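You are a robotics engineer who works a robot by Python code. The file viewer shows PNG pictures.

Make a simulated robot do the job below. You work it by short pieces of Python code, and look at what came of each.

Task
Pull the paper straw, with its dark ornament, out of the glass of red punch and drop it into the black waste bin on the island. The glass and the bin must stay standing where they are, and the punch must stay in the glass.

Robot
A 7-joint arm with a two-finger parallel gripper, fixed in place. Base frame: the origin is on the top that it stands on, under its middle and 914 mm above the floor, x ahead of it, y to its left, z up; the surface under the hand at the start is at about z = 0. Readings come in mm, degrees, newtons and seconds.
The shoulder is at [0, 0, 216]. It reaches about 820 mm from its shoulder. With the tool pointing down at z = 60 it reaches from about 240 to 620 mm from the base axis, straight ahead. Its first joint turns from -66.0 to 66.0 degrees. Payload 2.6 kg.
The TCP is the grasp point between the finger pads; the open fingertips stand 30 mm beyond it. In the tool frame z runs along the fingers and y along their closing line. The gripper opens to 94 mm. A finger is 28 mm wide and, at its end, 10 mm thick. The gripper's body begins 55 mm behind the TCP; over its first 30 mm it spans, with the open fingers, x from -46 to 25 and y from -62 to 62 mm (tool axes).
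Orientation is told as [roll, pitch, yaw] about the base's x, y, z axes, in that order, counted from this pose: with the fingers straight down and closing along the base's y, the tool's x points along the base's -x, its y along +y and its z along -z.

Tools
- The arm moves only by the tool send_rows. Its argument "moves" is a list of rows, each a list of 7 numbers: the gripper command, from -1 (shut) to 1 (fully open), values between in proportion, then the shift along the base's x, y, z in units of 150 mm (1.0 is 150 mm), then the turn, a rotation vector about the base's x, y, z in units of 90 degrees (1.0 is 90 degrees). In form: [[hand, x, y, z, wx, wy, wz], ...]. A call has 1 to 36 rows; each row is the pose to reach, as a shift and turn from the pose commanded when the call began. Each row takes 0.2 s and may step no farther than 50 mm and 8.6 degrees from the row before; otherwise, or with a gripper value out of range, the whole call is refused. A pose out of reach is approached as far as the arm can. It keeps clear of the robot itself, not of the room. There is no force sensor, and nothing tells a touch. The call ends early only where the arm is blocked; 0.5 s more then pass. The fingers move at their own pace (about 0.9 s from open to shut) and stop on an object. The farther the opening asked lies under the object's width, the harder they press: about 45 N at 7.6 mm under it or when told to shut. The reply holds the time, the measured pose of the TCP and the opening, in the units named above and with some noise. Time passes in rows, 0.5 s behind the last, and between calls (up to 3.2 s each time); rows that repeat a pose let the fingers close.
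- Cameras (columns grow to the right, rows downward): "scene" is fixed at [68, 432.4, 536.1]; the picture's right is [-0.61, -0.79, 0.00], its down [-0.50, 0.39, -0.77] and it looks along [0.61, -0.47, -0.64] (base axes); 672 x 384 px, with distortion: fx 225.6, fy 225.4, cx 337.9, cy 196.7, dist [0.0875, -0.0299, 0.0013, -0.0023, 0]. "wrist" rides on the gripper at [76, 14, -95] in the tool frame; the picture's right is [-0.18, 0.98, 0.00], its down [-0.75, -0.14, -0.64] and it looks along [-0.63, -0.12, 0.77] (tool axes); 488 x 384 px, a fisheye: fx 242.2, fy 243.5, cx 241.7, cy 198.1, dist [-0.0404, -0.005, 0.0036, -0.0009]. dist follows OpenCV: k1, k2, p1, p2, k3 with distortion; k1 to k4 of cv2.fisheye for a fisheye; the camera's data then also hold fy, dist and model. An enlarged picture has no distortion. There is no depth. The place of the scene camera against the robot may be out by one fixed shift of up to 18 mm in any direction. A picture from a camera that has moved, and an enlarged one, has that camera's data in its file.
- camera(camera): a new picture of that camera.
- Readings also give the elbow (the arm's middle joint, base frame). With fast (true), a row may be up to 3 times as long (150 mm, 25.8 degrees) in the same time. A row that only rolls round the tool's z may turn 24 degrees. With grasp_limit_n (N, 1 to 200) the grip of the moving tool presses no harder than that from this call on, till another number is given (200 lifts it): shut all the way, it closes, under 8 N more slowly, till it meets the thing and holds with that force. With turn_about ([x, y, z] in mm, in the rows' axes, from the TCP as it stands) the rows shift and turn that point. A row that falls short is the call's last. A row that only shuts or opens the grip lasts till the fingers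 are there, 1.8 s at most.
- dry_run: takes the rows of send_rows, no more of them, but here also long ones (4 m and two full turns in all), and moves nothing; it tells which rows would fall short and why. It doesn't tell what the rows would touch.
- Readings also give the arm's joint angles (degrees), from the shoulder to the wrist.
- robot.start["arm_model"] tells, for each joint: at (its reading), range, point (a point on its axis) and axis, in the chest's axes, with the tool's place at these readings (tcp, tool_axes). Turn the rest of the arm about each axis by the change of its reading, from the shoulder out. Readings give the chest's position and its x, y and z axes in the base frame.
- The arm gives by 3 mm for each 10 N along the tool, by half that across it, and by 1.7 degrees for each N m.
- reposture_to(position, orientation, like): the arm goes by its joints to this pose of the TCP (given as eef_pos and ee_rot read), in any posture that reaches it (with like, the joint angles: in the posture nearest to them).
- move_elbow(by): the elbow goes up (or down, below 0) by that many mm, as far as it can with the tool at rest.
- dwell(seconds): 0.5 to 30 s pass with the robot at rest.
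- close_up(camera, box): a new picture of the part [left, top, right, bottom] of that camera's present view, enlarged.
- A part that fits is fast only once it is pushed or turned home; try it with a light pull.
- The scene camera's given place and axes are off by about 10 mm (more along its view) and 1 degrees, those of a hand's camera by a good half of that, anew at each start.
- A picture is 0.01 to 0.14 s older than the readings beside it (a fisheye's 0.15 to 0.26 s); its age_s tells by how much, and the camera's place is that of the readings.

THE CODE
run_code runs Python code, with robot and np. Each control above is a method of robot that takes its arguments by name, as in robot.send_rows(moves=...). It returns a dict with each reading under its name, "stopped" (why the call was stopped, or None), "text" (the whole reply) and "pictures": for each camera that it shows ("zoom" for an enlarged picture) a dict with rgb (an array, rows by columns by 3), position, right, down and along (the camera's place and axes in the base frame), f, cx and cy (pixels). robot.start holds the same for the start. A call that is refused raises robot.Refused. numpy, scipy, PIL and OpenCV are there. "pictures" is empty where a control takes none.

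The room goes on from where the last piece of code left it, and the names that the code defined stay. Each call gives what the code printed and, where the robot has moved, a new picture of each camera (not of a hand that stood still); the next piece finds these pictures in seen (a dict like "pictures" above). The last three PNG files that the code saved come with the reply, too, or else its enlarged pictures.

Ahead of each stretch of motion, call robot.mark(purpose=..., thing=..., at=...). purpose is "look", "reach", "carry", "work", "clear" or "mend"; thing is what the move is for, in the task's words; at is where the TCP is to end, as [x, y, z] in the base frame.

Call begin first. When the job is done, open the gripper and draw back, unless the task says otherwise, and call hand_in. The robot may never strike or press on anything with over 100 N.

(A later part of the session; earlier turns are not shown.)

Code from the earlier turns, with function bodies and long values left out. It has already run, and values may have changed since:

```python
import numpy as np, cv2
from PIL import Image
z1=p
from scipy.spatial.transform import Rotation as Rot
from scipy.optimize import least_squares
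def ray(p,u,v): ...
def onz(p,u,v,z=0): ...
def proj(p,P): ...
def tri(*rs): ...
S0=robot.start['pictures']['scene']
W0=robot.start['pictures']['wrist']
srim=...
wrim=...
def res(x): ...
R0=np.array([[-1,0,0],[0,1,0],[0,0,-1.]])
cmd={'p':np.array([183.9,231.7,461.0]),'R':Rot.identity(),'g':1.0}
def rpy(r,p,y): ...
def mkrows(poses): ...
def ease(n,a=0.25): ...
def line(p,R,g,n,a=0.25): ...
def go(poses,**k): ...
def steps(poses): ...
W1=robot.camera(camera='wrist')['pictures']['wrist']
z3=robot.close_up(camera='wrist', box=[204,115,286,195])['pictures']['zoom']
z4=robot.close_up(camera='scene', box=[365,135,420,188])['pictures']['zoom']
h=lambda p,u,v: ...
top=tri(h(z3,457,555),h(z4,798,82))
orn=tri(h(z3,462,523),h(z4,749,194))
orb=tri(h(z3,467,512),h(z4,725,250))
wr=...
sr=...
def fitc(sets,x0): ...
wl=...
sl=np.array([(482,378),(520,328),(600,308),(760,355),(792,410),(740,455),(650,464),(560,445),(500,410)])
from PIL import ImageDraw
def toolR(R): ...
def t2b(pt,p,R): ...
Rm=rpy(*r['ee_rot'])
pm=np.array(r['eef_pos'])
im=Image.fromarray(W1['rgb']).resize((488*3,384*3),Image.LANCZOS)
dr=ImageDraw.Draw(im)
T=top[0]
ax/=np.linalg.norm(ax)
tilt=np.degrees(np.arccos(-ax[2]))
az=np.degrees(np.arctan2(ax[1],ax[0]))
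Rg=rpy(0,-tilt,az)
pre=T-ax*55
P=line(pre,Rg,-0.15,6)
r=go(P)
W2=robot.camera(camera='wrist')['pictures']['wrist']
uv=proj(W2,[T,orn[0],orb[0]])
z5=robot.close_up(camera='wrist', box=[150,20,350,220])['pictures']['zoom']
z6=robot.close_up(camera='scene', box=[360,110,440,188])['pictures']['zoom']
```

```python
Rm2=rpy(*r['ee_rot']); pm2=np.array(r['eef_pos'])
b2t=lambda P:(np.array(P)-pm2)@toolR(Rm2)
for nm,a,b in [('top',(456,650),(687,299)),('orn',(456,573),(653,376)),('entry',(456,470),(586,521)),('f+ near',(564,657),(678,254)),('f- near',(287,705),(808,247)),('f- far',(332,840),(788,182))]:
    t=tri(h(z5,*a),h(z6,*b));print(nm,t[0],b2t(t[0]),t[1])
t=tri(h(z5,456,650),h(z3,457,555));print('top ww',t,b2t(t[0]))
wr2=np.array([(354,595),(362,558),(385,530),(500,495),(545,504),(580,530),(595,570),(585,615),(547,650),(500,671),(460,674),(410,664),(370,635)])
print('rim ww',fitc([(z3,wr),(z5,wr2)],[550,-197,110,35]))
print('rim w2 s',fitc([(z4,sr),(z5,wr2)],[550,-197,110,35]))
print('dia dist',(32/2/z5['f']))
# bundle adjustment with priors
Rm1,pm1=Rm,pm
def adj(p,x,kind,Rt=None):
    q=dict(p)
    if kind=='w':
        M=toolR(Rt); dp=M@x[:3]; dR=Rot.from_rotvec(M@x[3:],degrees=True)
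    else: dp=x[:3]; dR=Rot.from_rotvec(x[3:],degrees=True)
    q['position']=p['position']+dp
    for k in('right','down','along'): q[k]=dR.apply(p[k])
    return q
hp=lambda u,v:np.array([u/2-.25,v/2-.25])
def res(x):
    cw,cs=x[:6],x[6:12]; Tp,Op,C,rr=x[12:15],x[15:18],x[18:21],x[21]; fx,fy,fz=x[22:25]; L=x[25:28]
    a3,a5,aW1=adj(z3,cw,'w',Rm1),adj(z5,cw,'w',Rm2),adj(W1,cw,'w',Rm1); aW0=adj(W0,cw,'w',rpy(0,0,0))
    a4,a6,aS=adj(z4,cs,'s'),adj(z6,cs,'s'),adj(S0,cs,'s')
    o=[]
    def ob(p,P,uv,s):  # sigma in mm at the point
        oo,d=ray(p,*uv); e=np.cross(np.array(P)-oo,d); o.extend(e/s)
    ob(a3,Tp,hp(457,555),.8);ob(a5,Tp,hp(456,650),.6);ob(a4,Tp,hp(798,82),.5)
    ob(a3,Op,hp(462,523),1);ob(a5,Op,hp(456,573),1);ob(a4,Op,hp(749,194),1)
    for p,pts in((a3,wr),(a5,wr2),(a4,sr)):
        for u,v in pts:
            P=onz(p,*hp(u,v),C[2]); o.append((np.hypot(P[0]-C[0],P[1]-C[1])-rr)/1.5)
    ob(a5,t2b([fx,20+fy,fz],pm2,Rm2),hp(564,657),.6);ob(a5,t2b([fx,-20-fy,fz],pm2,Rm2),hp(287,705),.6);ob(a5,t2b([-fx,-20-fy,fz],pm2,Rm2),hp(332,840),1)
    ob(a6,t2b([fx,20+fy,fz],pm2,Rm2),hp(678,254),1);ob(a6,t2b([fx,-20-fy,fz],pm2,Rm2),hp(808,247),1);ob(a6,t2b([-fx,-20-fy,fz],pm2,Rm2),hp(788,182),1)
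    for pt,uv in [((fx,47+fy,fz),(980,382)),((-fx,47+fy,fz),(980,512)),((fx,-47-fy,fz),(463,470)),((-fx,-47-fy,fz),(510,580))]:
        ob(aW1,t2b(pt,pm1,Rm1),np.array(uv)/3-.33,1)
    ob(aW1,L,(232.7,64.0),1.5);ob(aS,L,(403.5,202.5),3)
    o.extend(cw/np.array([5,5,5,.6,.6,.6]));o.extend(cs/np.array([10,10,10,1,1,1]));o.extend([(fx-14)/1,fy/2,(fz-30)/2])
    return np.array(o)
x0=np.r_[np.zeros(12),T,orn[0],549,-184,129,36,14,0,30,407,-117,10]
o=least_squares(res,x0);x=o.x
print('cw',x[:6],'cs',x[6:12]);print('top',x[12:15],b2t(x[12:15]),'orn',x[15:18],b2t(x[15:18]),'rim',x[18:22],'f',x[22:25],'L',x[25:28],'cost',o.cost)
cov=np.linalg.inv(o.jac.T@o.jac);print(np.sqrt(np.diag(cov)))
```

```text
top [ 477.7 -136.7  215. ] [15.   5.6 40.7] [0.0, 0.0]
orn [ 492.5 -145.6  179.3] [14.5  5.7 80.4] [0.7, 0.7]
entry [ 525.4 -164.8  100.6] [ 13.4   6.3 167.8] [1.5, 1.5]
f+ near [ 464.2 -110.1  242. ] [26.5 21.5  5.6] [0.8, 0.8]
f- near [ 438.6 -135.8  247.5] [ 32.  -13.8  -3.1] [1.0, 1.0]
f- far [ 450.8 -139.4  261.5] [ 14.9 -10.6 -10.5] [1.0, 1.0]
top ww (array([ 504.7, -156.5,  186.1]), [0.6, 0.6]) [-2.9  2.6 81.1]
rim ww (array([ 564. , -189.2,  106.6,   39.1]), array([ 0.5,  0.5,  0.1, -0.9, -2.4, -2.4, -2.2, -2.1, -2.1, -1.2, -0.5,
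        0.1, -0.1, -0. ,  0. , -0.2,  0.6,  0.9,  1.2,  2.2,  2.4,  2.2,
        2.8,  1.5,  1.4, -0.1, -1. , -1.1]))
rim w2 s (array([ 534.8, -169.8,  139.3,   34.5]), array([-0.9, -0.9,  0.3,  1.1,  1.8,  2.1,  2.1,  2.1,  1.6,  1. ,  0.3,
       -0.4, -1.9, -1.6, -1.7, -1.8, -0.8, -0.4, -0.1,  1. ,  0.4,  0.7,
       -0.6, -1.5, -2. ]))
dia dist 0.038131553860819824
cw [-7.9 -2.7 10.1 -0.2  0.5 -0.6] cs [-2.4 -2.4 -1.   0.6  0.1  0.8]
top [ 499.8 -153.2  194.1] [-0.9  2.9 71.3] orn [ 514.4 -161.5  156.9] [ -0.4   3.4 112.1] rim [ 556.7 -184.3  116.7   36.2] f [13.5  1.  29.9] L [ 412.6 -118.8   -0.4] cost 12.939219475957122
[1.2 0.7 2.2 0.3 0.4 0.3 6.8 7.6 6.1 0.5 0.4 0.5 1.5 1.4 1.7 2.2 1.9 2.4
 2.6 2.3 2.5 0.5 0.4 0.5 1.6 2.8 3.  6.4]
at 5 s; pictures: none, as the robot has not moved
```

```python
Tb,Ob,Cg=x[12:15].copy(),x[15:18].copy(),x[18:21].copy()
cw,cs=x[:6].copy(),x[6:12].copy()
axs=(Ob-Tb)/np.linalg.norm(Ob-Tb);print('tilt',np.degrees(np.arccos(-axs[2])),np.degrees(np.arctan2(axs[1],axs[0])))
G=Tb+axs*2.0;print('G',G)
aS,aW0=adj(S0,cs,'s'),adj(W0,cw,'w',rpy(0,0,0))
def resb(x):
    return [np.hypot(*(onz(p,u,v,x[2])[:2]-x[:2]))-x[3] for p,pts in((aS,srim),(aW0,wrim)) for u,v in pts]
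B=least_squares(resb,[180,340,270,120]);print('bin',B.x,np.array(resb(B.x)))
from scipy.interpolate import CubicSpline, PchipInterpolator
u=np.array([np.cos(np.radians(az)),np.sin(np.radians(az)),0])
up=G+np.array([0,0,150])-u*42
def cyl(r_,a,z): return np.array([r_*np.cos(np.radians(a)),r_*np.sin(np.radians(a)),z])
print(up,np.hypot(*up[:2]),np.degrees(np.arctan2(up[1],up[0])))
# keys: radius, azimuth, z, tilt, yaw
keys=np.array([[np.hypot(*up[:2]),np.degrees(np.arctan2(up[1],up[0])),up[2],tilt,az],
 [455,-9,420,25,-24],[400,8,480,25,-4],[350,30,500,25,22],[325,50,492,23,44],[335,57.5,430,17,52],[360,59,335,8,54]])
def spline(keys,n,a=0.2):
    pts=np.array([cyl(*k[:3]) for k in keys]);s=np.r_[0,np.cumsum(np.linalg.norm(np.diff(pts,axis=0),axis=1))]
    f=PchipInterpolator(s,keys);return [(cyl(*k[:3]),rpy(0,-k[3],k[4])) for k in f(ease(n,a)*s[-1])]
C=spline(keys,24)
for p,R in C:
    b=t2b([0,0,205],p,R);print(p,b,'tip from bin centre',round(np.hypot(*(b[:2]-B.x[:2]))))
print(robot.dry_run(moves=mkrows([(0,G,Rg),(0,up,Rg)]+[(0,p,R) for p,R in C]))['text'])
```

```text
tilt 24.310704226640997 -29.500995228694617
G [ 500.5 -153.7  192.3]
bin [185.2 338.5 263.9 125.4] [ 1.5  1.7 -0.2  0.4  1.2  1.6 -0.1 -0.9  2.4  3.9  1.  -1.8 -1.7 -2.5
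 -0.5  0.9  0.1 -2.5  1.7 -2.3 -3.1 -1.6  0.7]
[ 464.6 -131.9  342.3] 482.9637306107298 -15.843036911748667
[ 464.2 -130.   345.9] [ 538.6 -174.9  160.3] tip from bin centre 623
[ 462.7 -124.2  356.4] [ 537.7 -168.2  170.7] tip from bin centre 617
[ 460.3 -113.7  373.1] [ 536.  -156.1  187.4] tip from bin centre 606
[456.4 -97.5 394.6] [ 533.4 -137.3  208.8] tip from bin centre 590
[450.4 -74.6 417.3] [ 529.3 -110.5  231.5] tip from bin centre 566
[441.9 -47.1 436.4] [522.9 -77.7 250.6] tip from bin centre 536
[430.6 -16.2 453.3] [513.8 -40.1 267.5] tip from bin centre 501
[416.6  16.  467.4] [501.7  -0.4 281.7] tip from bin centre 464
[400.6  47.5 477.9] [486.8  39.3 292.1] tip from bin centre 425
[382.8  77.8 485.2] [469.5  78.  299.4] tip from bin centre 386
[362.2 107.5 491.7] [448.4 116.8 305.9] tip from bin centre 344
[339.3 136.1 496.8] [423.9 154.8 311. ] tip from bin centre 301
[314.8 163.  499.6] [396.8 191.2 313.8] tip from bin centre 258
[288.6 188.7 499.8] [366.6 226.  313.9] tip from bin centre 213
[257.6 213.9 498.3] [329.1 260.  311.7] tip from bin centre 164
[227.3 235.4 495.3] [290.8 288.1 307.6] tip from bin centre 117
[204.6 252.8 489.8] [260.4 308.8 300.7] tip from bin centre 81
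[187.4 270.9 461.7] [232.7 324.2 269. ] tip from bin centre 50
[179.8 283.6 425.9] [215.8 329.9 229.4] tip from bin centre 32
[179.7 292.1 394.9] [208.7 330.8 195.7] tip from bin centre 25
[181.2 299.2 369.4] [204.8 331.4 168.3] tip from bin centre 21
[183.2 304.4 350.5] [203.  331.7 148.3] tip from bin centre 19
[184.8 307.6 338.9] [202.3 331.7 136. ] tip from bin centre 18
[185.4 308.6 335. ] [202.2 331.7 132. ] tip from bin centre 18
every row is in reach
at 5 s; pictures: scene, wrist
```

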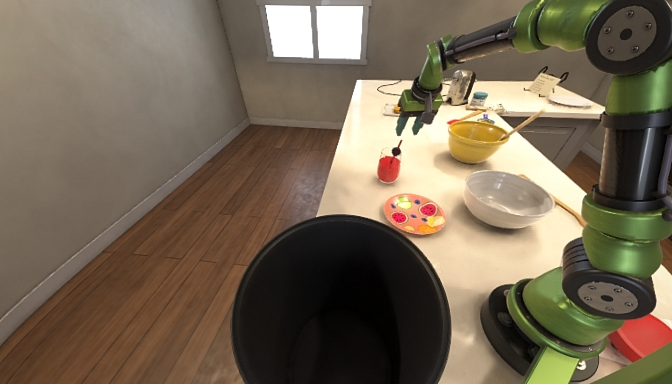

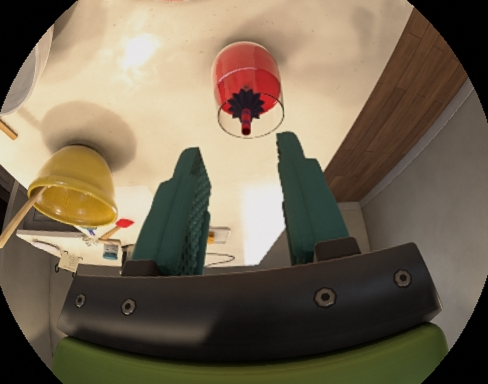

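```python
robot.mark(purpose='reach',thing='paper straw',at=[float(a) for a in G])
r=go(line(G,Rg,-0.45,5,0.3))
z7=robot.close_up(camera='wrist', box=[160,100,330,270])['pictures']['zoom']
Image.fromarray(z7['rgb']).resize((976,976),Image.LANCZOS).save('z7.png')
z8=robot.close_up(camera='scene', box=[360,115,440,188])['pictures']['zoom']
Image.fromarray(z8['rgb']).resize((1344,768),Image.LANCZOS).save('z8.png')
```

```text
time_s: 6.3
eef_pos: [500.8, -154.9, 193.4]
ee_rot: [-0.1, -25.0, -31.0]
grip_width: 26.0
joint angles: [-8.9, 26.9, -31.3, 92.3, -0.7, 46.7, -4.9]
elbow: [160.0, 11.8, 483.3]
joints allow a turn about the tool's z of: [240.0, -190.0]
chest position: [-0.3, 0.1, 216.2]
chest axes: [[1.0, 0.0, 0.0], [0.0, 1.0, 0.0], [0.0, 0.0, 1.0]] None
at 6 s; pictures: scene, wrist, z7.png, z8.png
```

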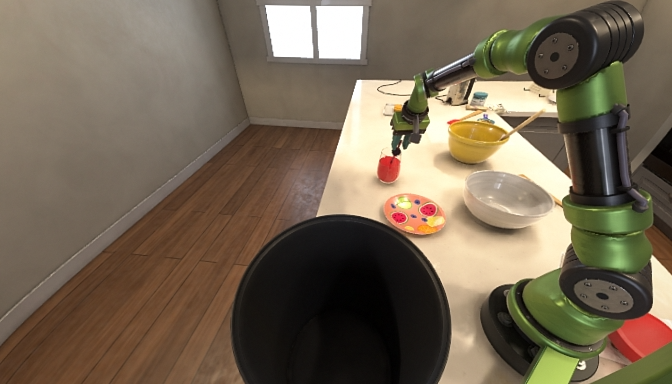

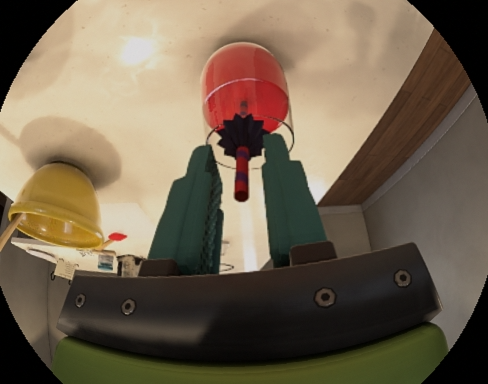

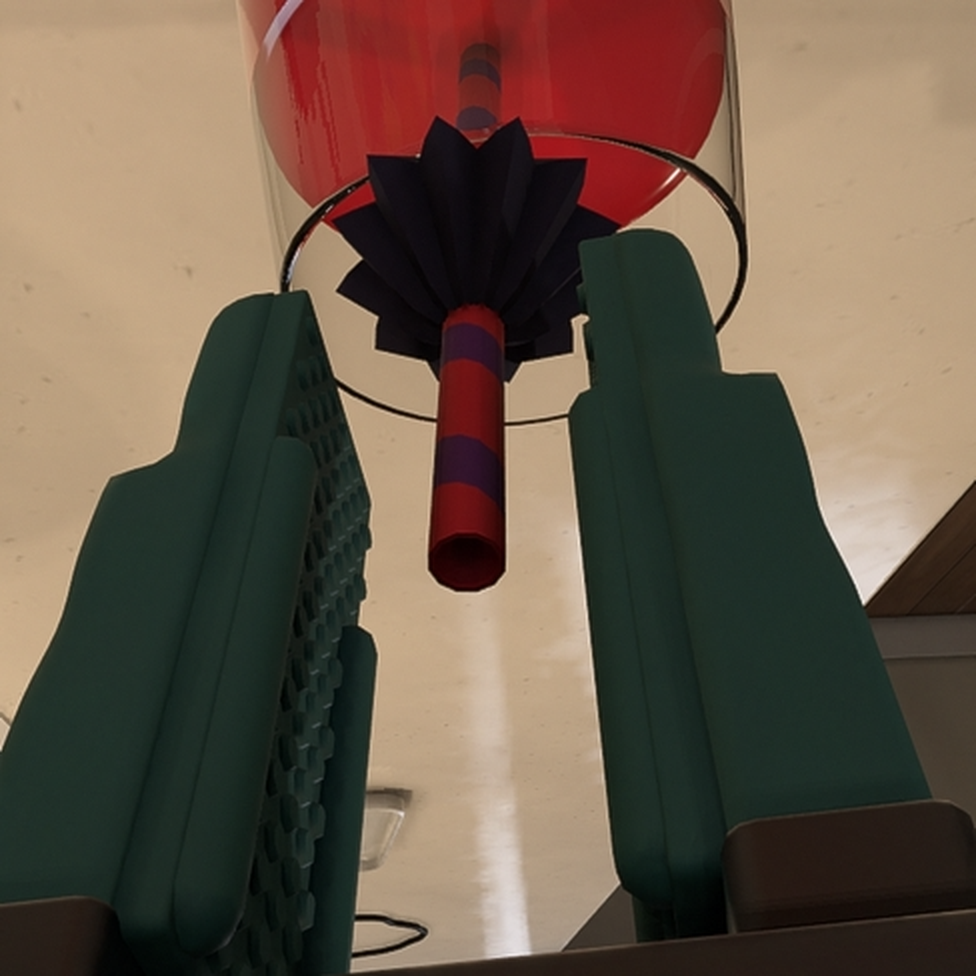

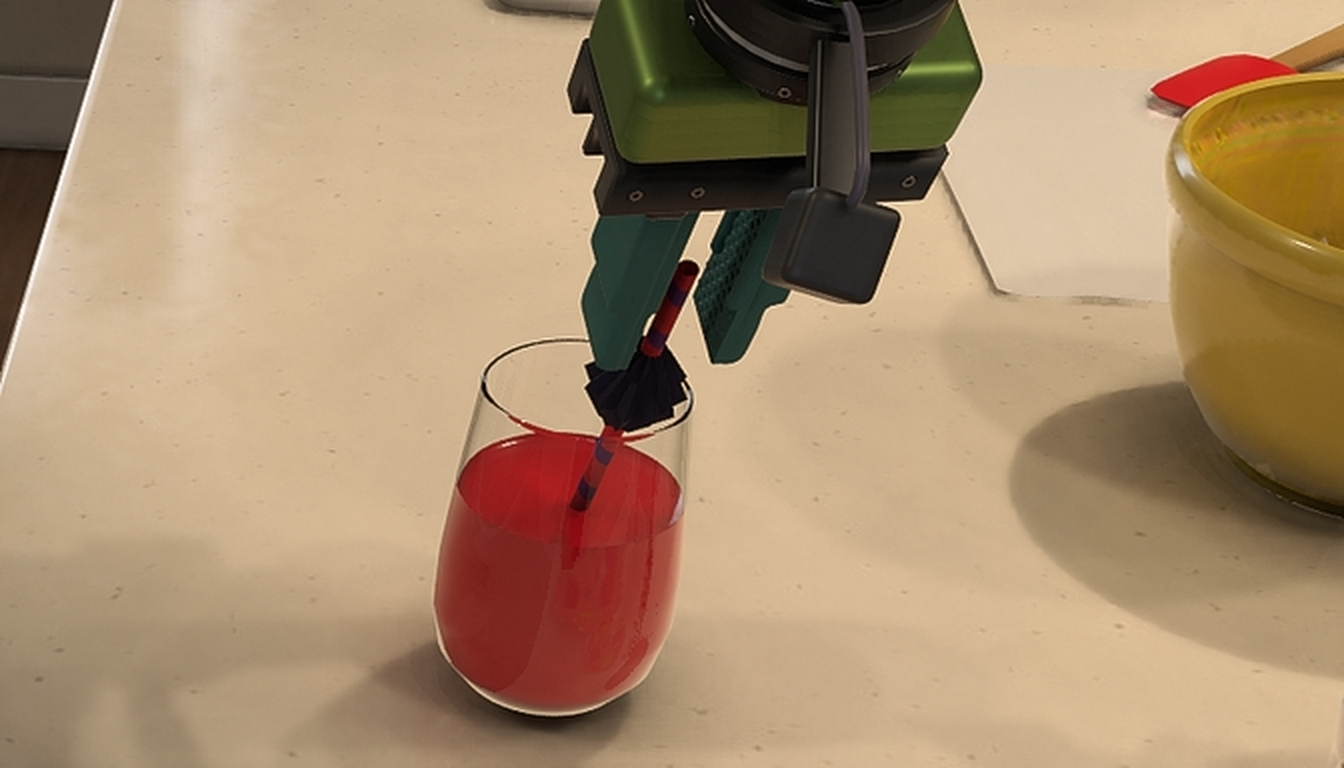

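```python
Rm3=rpy(*r['ee_rot']); pm3=np.array(r['eef_pos'])
a7,a8=adj(z7,cw,'w',Rm3),adj(z8,cs,'s')
for nm,a,b in [('top',(467,562),(688,268)),('orn',(473,328),(651,349)),('f+ near',(580,243),(628,369)),('f- near',(307,291),(713,362))]:
    t=tri(h(a7,*a),h(a8,*b));print(nm,t[0],(t[0]-pm3)@toolR(Rm3),t[1])
t=tri(h(a7,467,562),h(adj(z5,cw,'w',Rm2),456,650),h(adj(z3,cw,'w',Rm1),457,555));print(t,(t[0]-pm3)@toolR(Rm3))
```

```text
top [ 502.9 -157.2  192. ] [-2.1 -0.9  2.6] [0.1, 0.1]
orn [ 516.  -163.6  155.6] [ 0.1  0.5 41.7] [0.4, 0.4]
f+ near [ 510.  -144.8  157.6] [12.7 13.4 33.6] [0.3, 0.3]
f- near [ 496.  -170.2  157.5] [ 11.8 -15.5  34.1] [0.1, 0.1]
(array([ 499.4, -153.5,  194.4]), [0.8, 0.6, 0.5]) [ 1.3  0.5 -1.7]
at 6 s; pictures: none, as the robot has not moved
```

```python
robot.mark(purpose='reach',thing='paper straw',at=[float(a) for a in G])
r=go([(-1,G,Rg)],grasp_limit_n=8)
z9=robot.close_up(camera='wrist', box=[160,60,330,230])['pictures']['zoom']
Image.fromarray(z9['rgb']).resize((976,976),Image.LANCZOS).save('z9.png')
z10=robot.close_up(camera='scene', box=[360,115,440,188])['pictures']['zoom']
Image.fromarray(z10['rgb']).resize((1344,768),Image.LANCZOS).save('z10.png')
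```

```text
time_s: 8.9
eef_pos: [501.2, -154.9, 193.2]
ee_rot: [-0.1, -25.0, -31.0]
grip_width: 5.9
joint angles: [-8.9, 27.0, -31.2, 92.3, -0.6, 46.6, -5.0]
elbow: [159.7, 8.9, 479.7]
joints allow a turn about the tool's z of: [240.0, -190.0]
chest position: [-0.3, 0.1, 216.2]
chest axes: [[1.0, 0.0, 0.0], [0.0, 1.0, 0.0], [0.0, 0.0, 1.0]] None
at 9 s; pictures: scene, wrist, z9.png, z10.png
```

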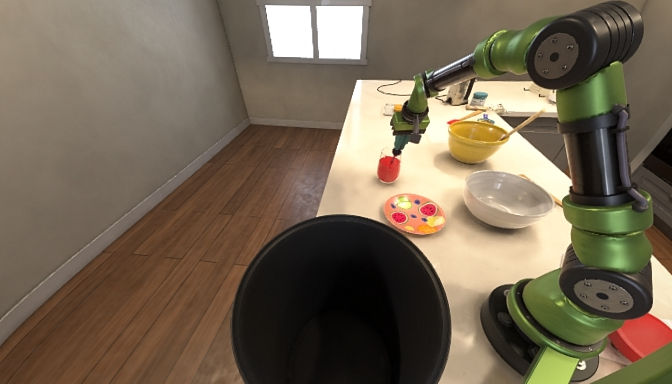

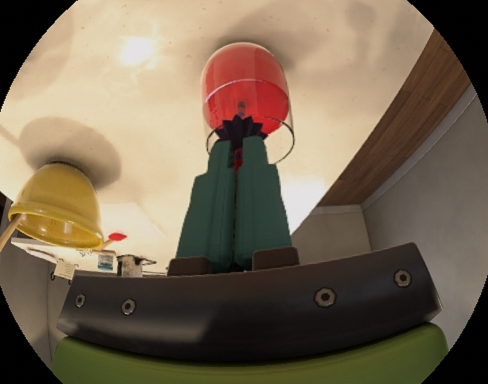

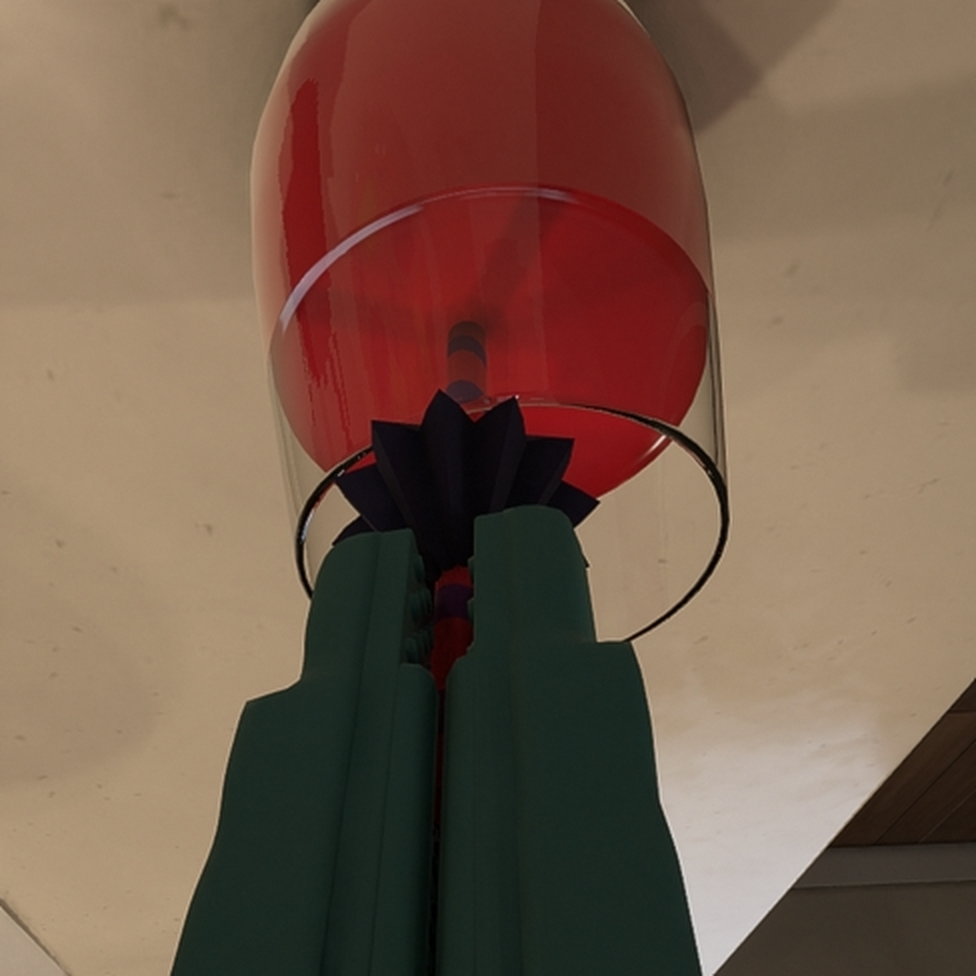

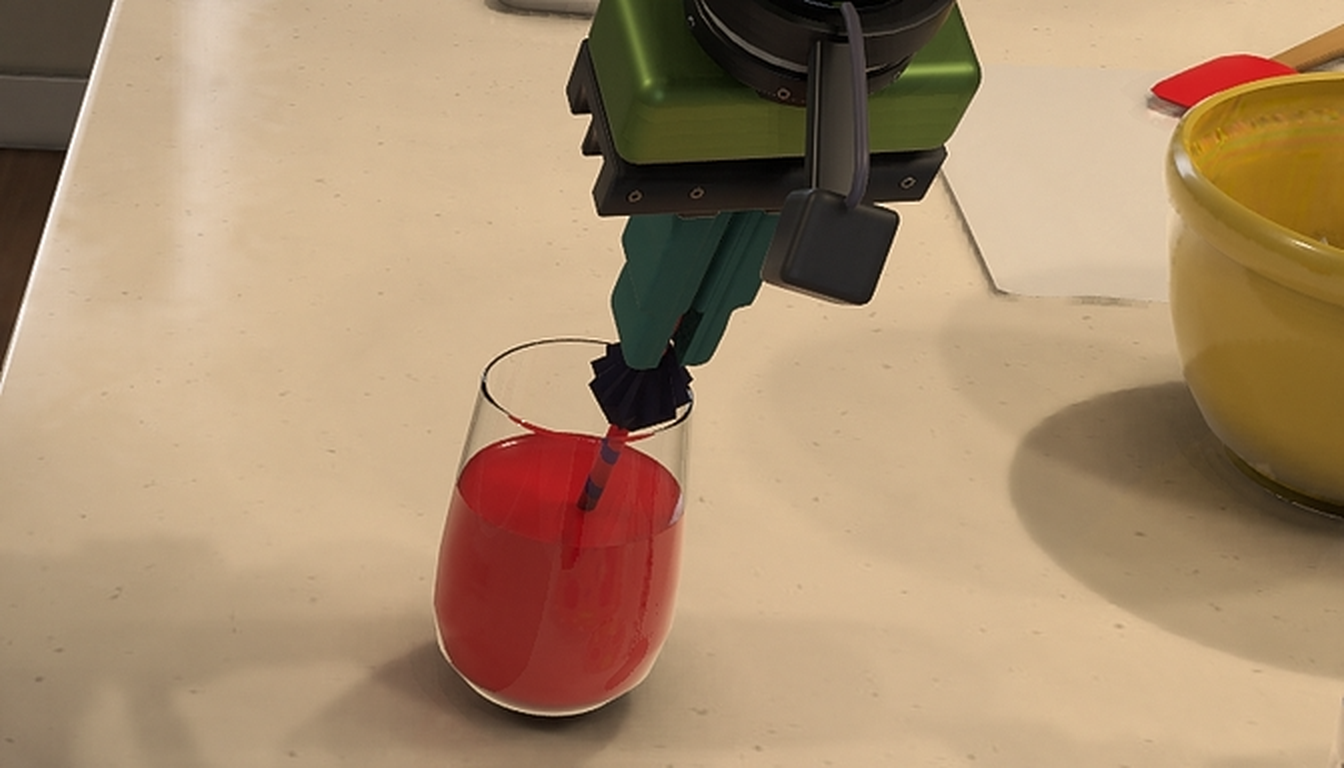

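```python
robot.mark(purpose='work',thing='paper straw',at=[float(a) for a in up])
r=go(line(up,Rg,-1,9,0.3))
z11=robot.close_up(camera='wrist', box=[170,20,320,170])['pictures']['zoom']
Image.fromarray(z11['rgb']).resize((976,976),Image.LANCZOS).save('z11.png')
z12=robot.close_up(camera='scene', box=[350,90,450,190])['pictures']['zoom']
Image.fromarray(z12['rgb']).resize((1344,768),Image.LANCZOS).save('z12.png')
```

```text
time_s: 11.1
eef_pos: [465.3, -132.1, 343.2]
ee_rot: [-0.1, -25.0, -31.0]
grip_width: 5.9
joint angles: [-15.4, 14.0, -35.0, 81.2, -18.4, 74.1, -7.3]
elbow: [98.1, 11.1, 513.3]
joints allow a turn about the tool's z of: [270.0, -170.0]
chest position: [-0.3, 0.1, 216.2]
chest axes: [[1.0, 0.0, 0.0], [0.0, 1.0, 0.0], [0.0, 0.0, 1.0]] None
at 11 s; pictures: scene, wrist, z11.png, z12.png
```

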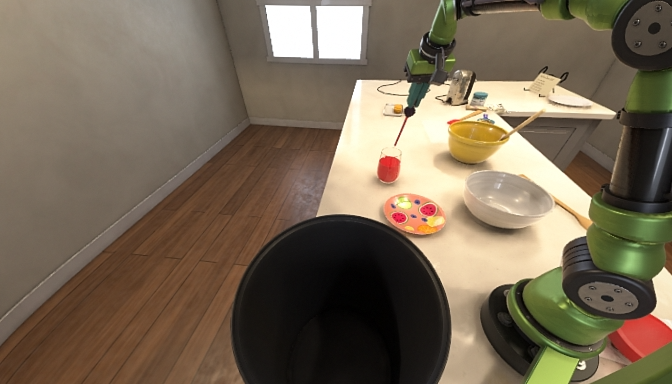

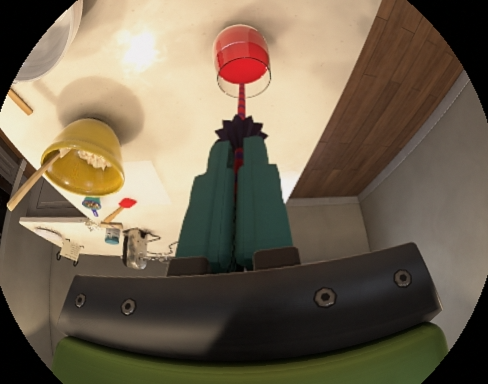

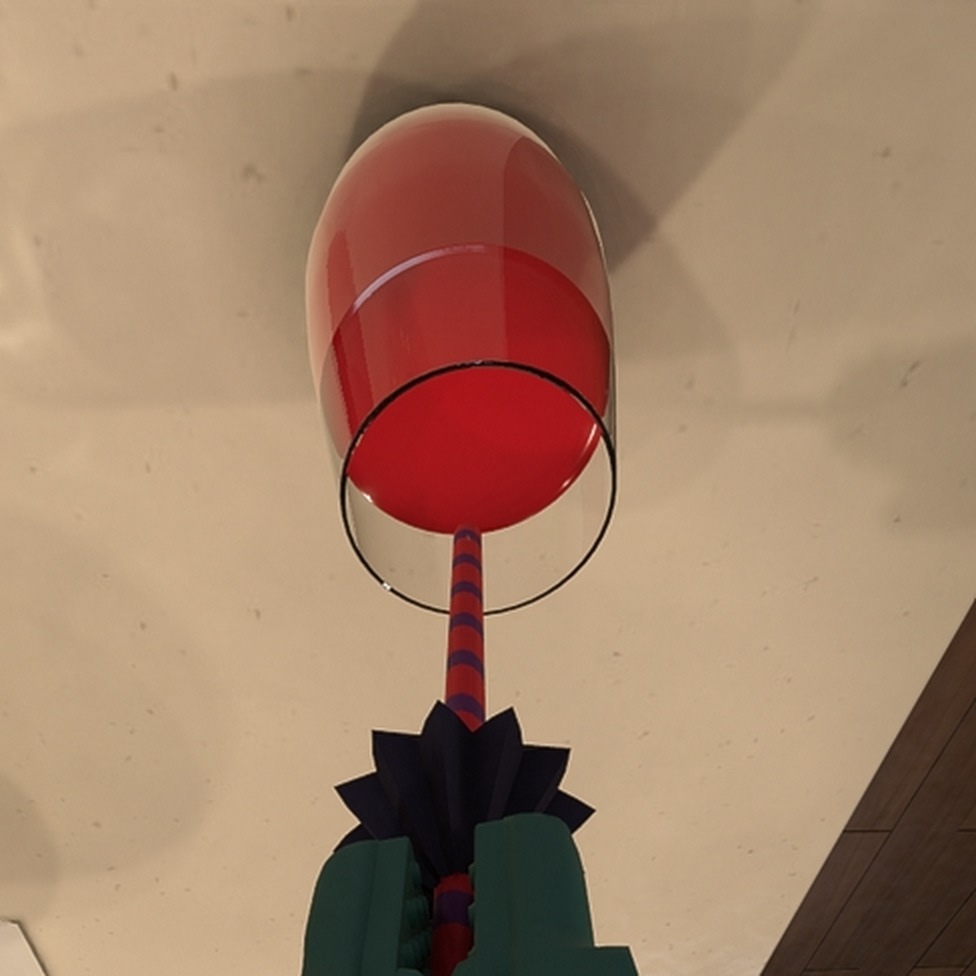

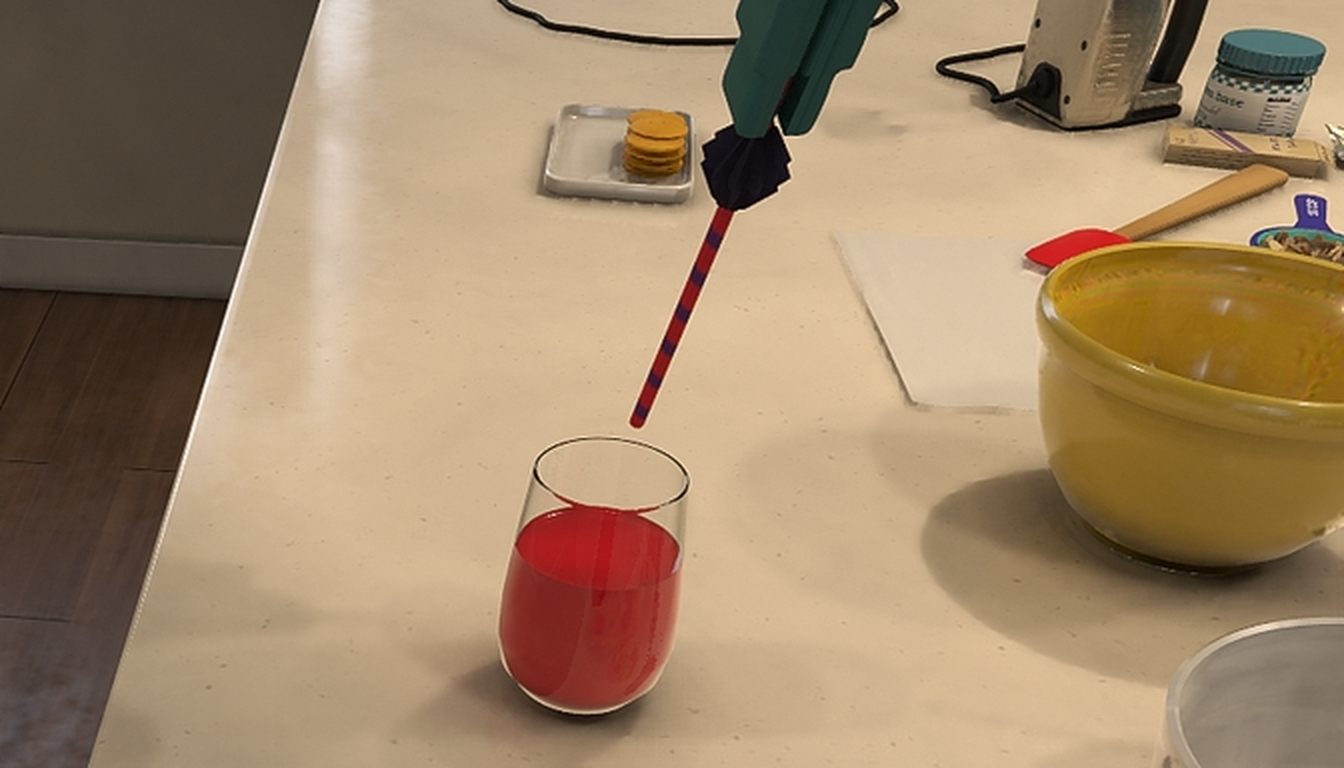

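```python
Rm4=rpy(*r['ee_rot']); pm4=np.array(r['eef_pos'])
t=tri(h(adj(z11,cw,'w',Rm4),468,533),h(adj(z12,cs,'s'),636,424));tip=(t[0]-pm4)@toolR(Rm4);print(t,tip)
C=spline(keys,22,0.18)
P=[(-1,p,R) for p,R in C];print(steps(P))
for p,R in C[10:]:
    b=t2b(tip,p,R);print(p,b,round(np.hypot(*(b[:2]-B.x[:2]))), 'to scene cam', round(min(np.linalg.norm(t2b(q,p,R)-S0['position']) for q in [(25,65,-55),(-46,65,-55),(25,65,-120),(-46,65,-120),(90,30,-95)])))
print(robot.dry_run(moves=mkrows(P))['text'])
```

```text
(array([ 537.9, -174. ,  153.8]), [0.5, 0.5]) [  4.1   1.8 207.1]
(np.float64(43.627594744306364), np.float64(7.727019742972399))
[339.3 136.1 496.8] [420.7 156.  307.4] 298 to scene cam 316
[313.3 164.7 499.7] [391.7 194.2 310.3] 252 to scene cam 285
[284.9 192.  499.7] [358.7 230.9 310.1] 204 to scene cam 250
[251.5 218.4 497.8] [318.1 265.9 307.5] 151 to scene cam 216
[220.5 240.2 494.3] [278.6 293.5 302.8] 104 to scene cam 182
[198.6 258.6 483.5] [247.9 313.5 289.9] 68 to scene cam 151
[182.8 277.  447.2] [220.5 326.4 249.6] 37 to scene cam 126
[179.5 287.6 411.2] [208.5 328.7 210.3] 25 to scene cam 117
[180.5 296.5 379. ] [202.5 329.4 175.7] 20 to scene cam 113
[182.7 303.2 354.9] [199.7 329.7 150.2] 17 to scene cam 118
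[184.7 307.3 340. ] [198.7 329.7 134.5] 16 to scene cam 125
[185.4 308.6 335. ] [198.5 329.7 129.4] 16 to scene cam 128
every row is in reach
at 11 s; pictures: scene, wrist
```

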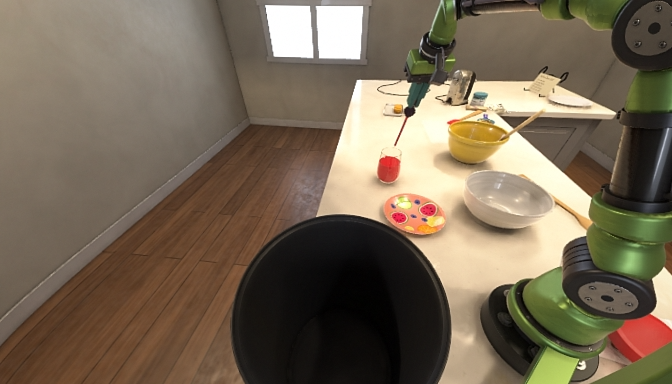

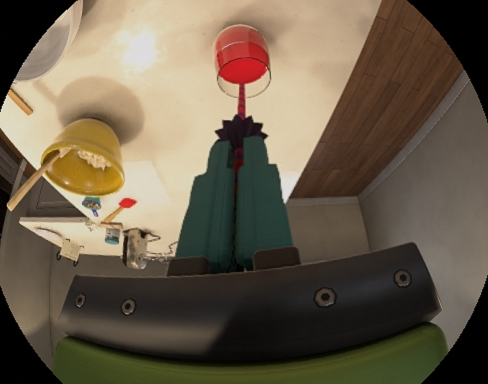

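```python
keys[4]=[328,48,494,23,40]; keys[5]=[338,55,430,17,47]; keys[6]=[362,56.5,320,7,49]
C=spline(keys,22,0.18);P=[(-1,p,R) for p,R in C];print(steps(P))
for p,R in C[12:]:
    b=t2b(tip,p,R);print(p,b,round(np.hypot(*(b[:2]-B.x[:2]))))
d=robot.dry_run(moves=mkrows(P))['text'];print(d)
assert 'every row is in reach' in d
robot.mark(purpose='carry',thing='paper straw',at=[float(a) for a in P[-1][1]])
r=go(P)
```

```text
(np.float64(44.355420721263904), np.float64(7.010278013759561))
[283.3 193.6 499.7] [357.  232.5 310. ] 202
[250.1 220.3 497.8] [316.7 266.7 307.3] 150
[222.1 241.5 494.5] [280.9 292.2 302.5] 106
[204.1 260.4 473.9] [253.2 310.2 278.9] 74
[194.1 276.  433.6] [232.2 319.4 234.7] 51
[193.7 284.5 397.9] [223.3 320.1 196. ] 42
[195.2 292.1 364.8] [217.3 320.1 160.8] 37
[197.3 297.6 340.2] [214.1 319.7 134.9] 35
[199.1 300.8 325. ] [212.7 319.2 119.2] 34
[199.8 301.9 320. ] [212.3 319.  114. ] 33
every row is in reach
time_s: 16.0
eef_pos: [198.3, 303.0, 317.1]
ee_rot: [-0.1, -7.1, 49.0]
grip_width: 5.9
joint angles: [-52.1, -0.4, 5.2, 97.3, -27.9, 90.6, -18.3]
elbow: [17.3, 22.4, 523.7]
joints allow a turn about the tool's z of: [190.0, -150.0]
chest position: [-0.3, 0.1, 216.2]
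chest axes: [[1.0, 0.0, 0.0], [0.0, 1.0, 0.0], [0.0, 0.0, 1.0]] None
at 16 s; pictures: scene, wrist
```

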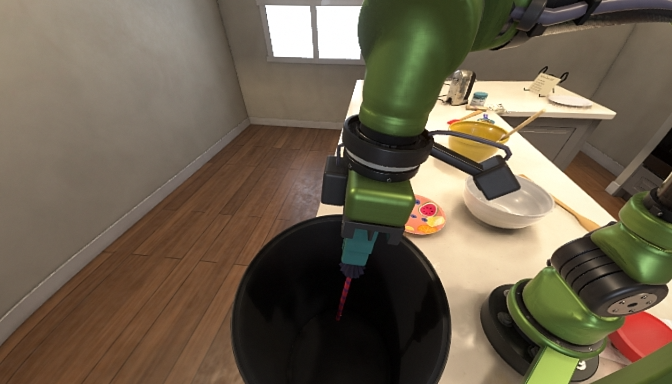

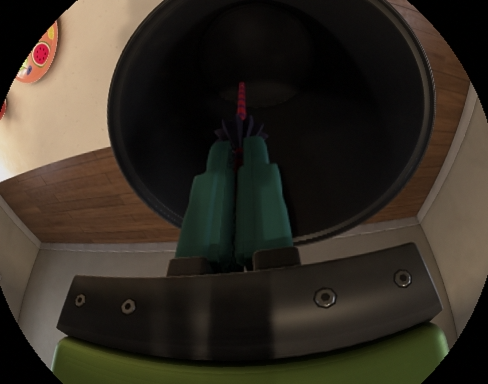

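```python
robot.mark(purpose='clear',thing='paper straw',at=[float(a) for a in cmd['p']])
r=go([(1,cmd['p'],cmd['R'])])
z13=robot.close_up(camera='wrist', box=[150,0,350,160])['pictures']['zoom']
Image.fromarray((255*(z13['rgb']/255.)**0.6).astype(np.uint8)).resize((976,976),Image.LANCZOS).save('z13.png')
```

```text
time_s: 17.3
eef_pos: [198.6, 302.2, 318.9]
ee_rot: [-0.1, -7.1, 49.0]
grip_width: 94.0
joint angles: [-52.1, -0.4, 5.2, 97.1, -28.0, 90.8, -18.3]
elbow: [17.3, 22.4, 523.7]
joints allow a turn about the tool's z of: [190.0, -150.0]
chest position: [-0.3, 0.1, 216.2]
chest axes: [[1.0, 0.0, 0.0], [0.0, 1.0, 0.0], [0.0, 0.0, 1.0]] None
at 17 s; pictures: scene, wrist, z13.png
```

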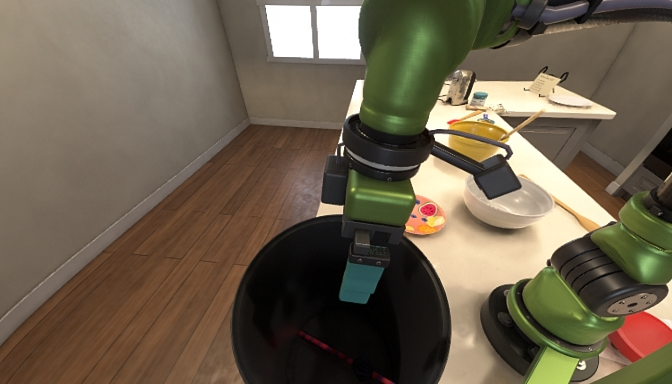

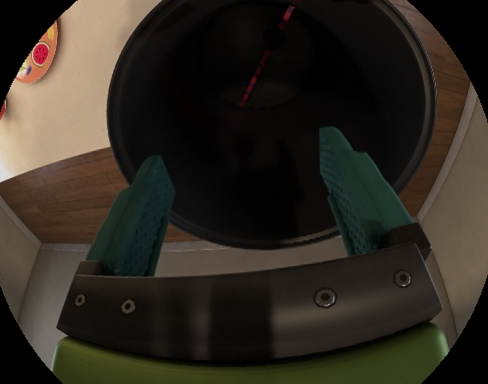

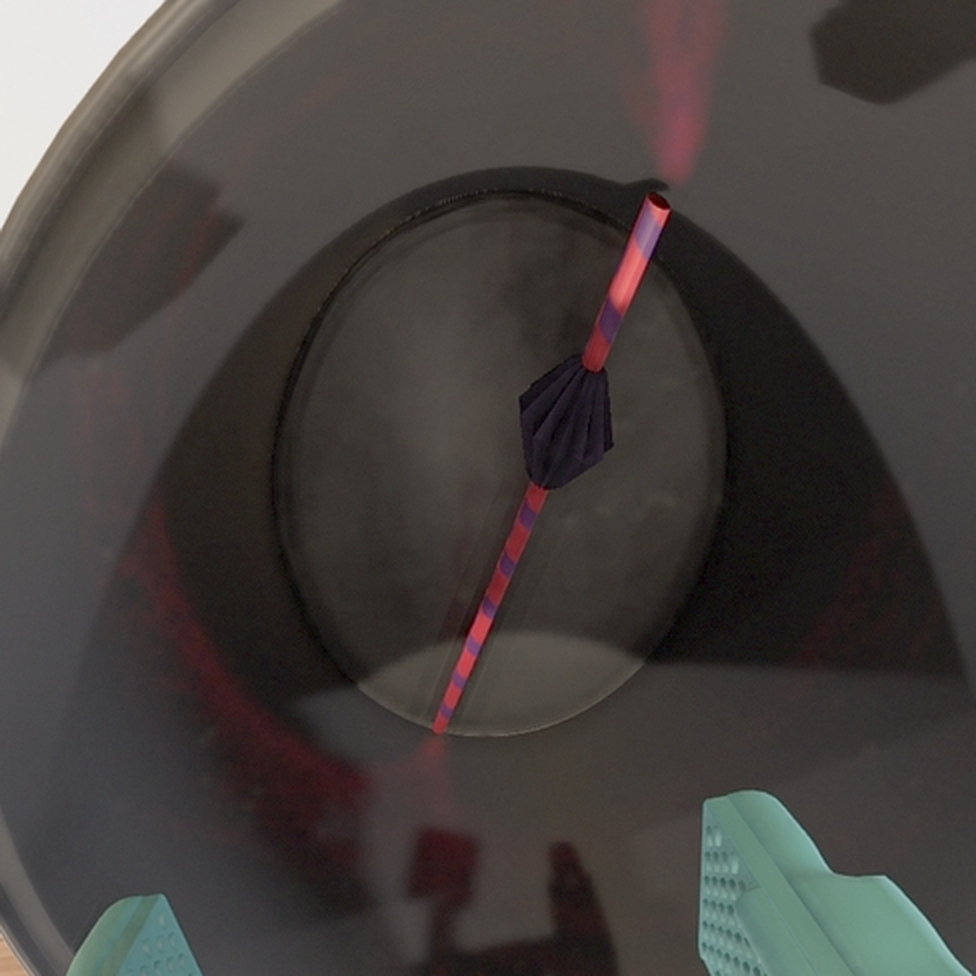

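```python
E=[235,235,430]
P=line(E,rpy(0,-10,40),1,5,0.3);print(steps(P))
d=robot.dry_run(moves=mkrows(P))['text'];print(d)
assert 'every row is in reach' in d
robot.mark(purpose='clear',thing='waste bin',at=E)
r=go(P)
zA=robot.close_up(camera='scene', box=[350,125,430,195])['pictures']['zoom']
Image.fromarray(np.vstack([z1['rgb'],zA['rgb']])).save('cmp.png')
zB=robot.close_up(camera='scene', box=[220,205,460,384])['pictures']['zoom']
Image.fromarray((255*(zB['rgb']/255.)**0.7).astype(np.uint8)).resize((1344,768),Image.LANCZOS).save('zB.png')
```

```text
(np.float64(38.1298614056778), np.float64(2.7102449024451256))
every row is in reach
time_s: 18.8
eef_pos: [235.1, 234.5, 431.1]
ee_rot: [-0.1, -9.8, 39.9]
grip_width: 94.0
joint angles: [-45.7, -4.4, 0.0, 80.7, -39.2, 115.2, -32.6]
elbow: [4.0, 4.5, 525.8]
joints allow a turn about the tool's z of: [200.0, -140.0]
chest position: [-0.3, 0.1, 216.2]
chest axes: [[1.0, 0.0, 0.0], [0.0, 1.0, 0.0], [0.0, 0.0, 1.0]] None
at 19 s; pictures: scene, wrist, cmp.png, zB.png
```

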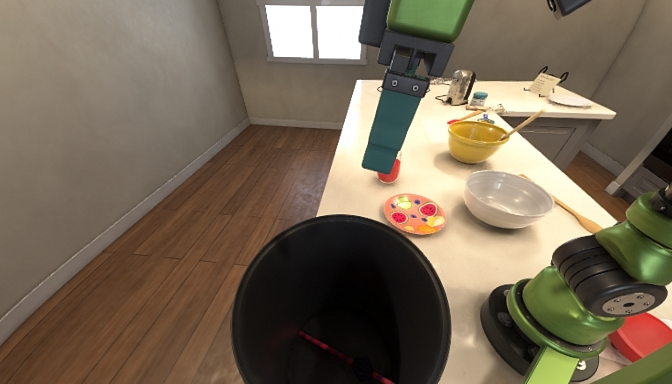

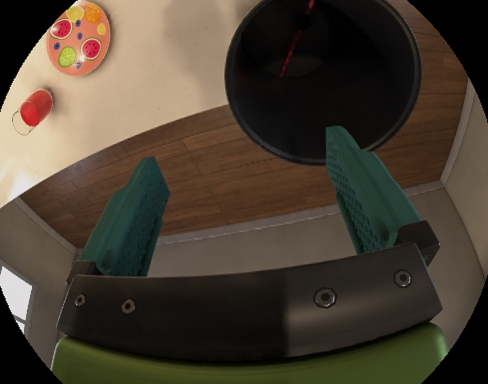

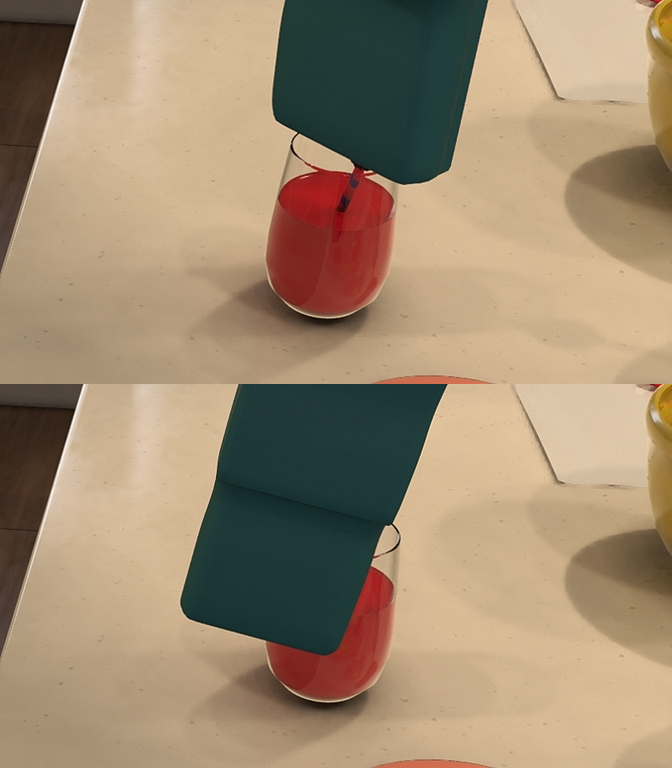

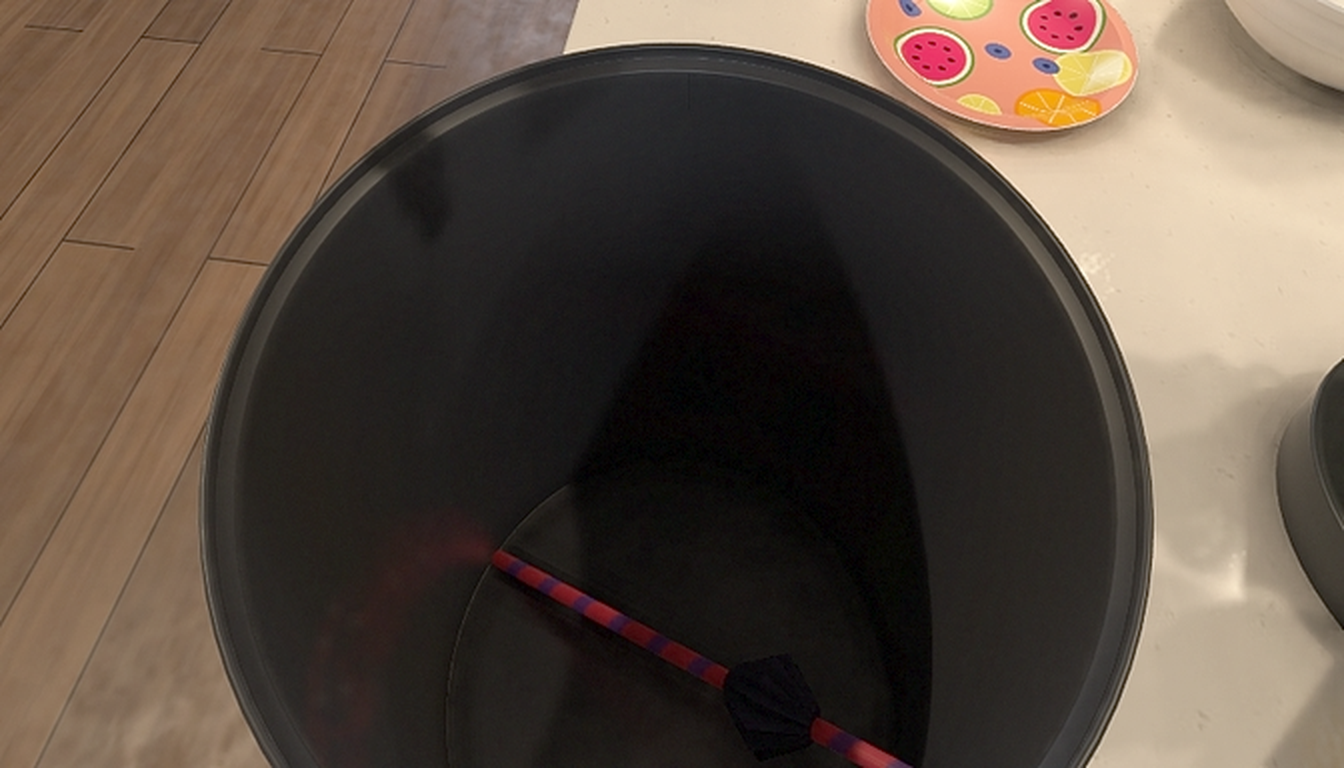

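Request:
hand_in()

```text
Handed in.
```

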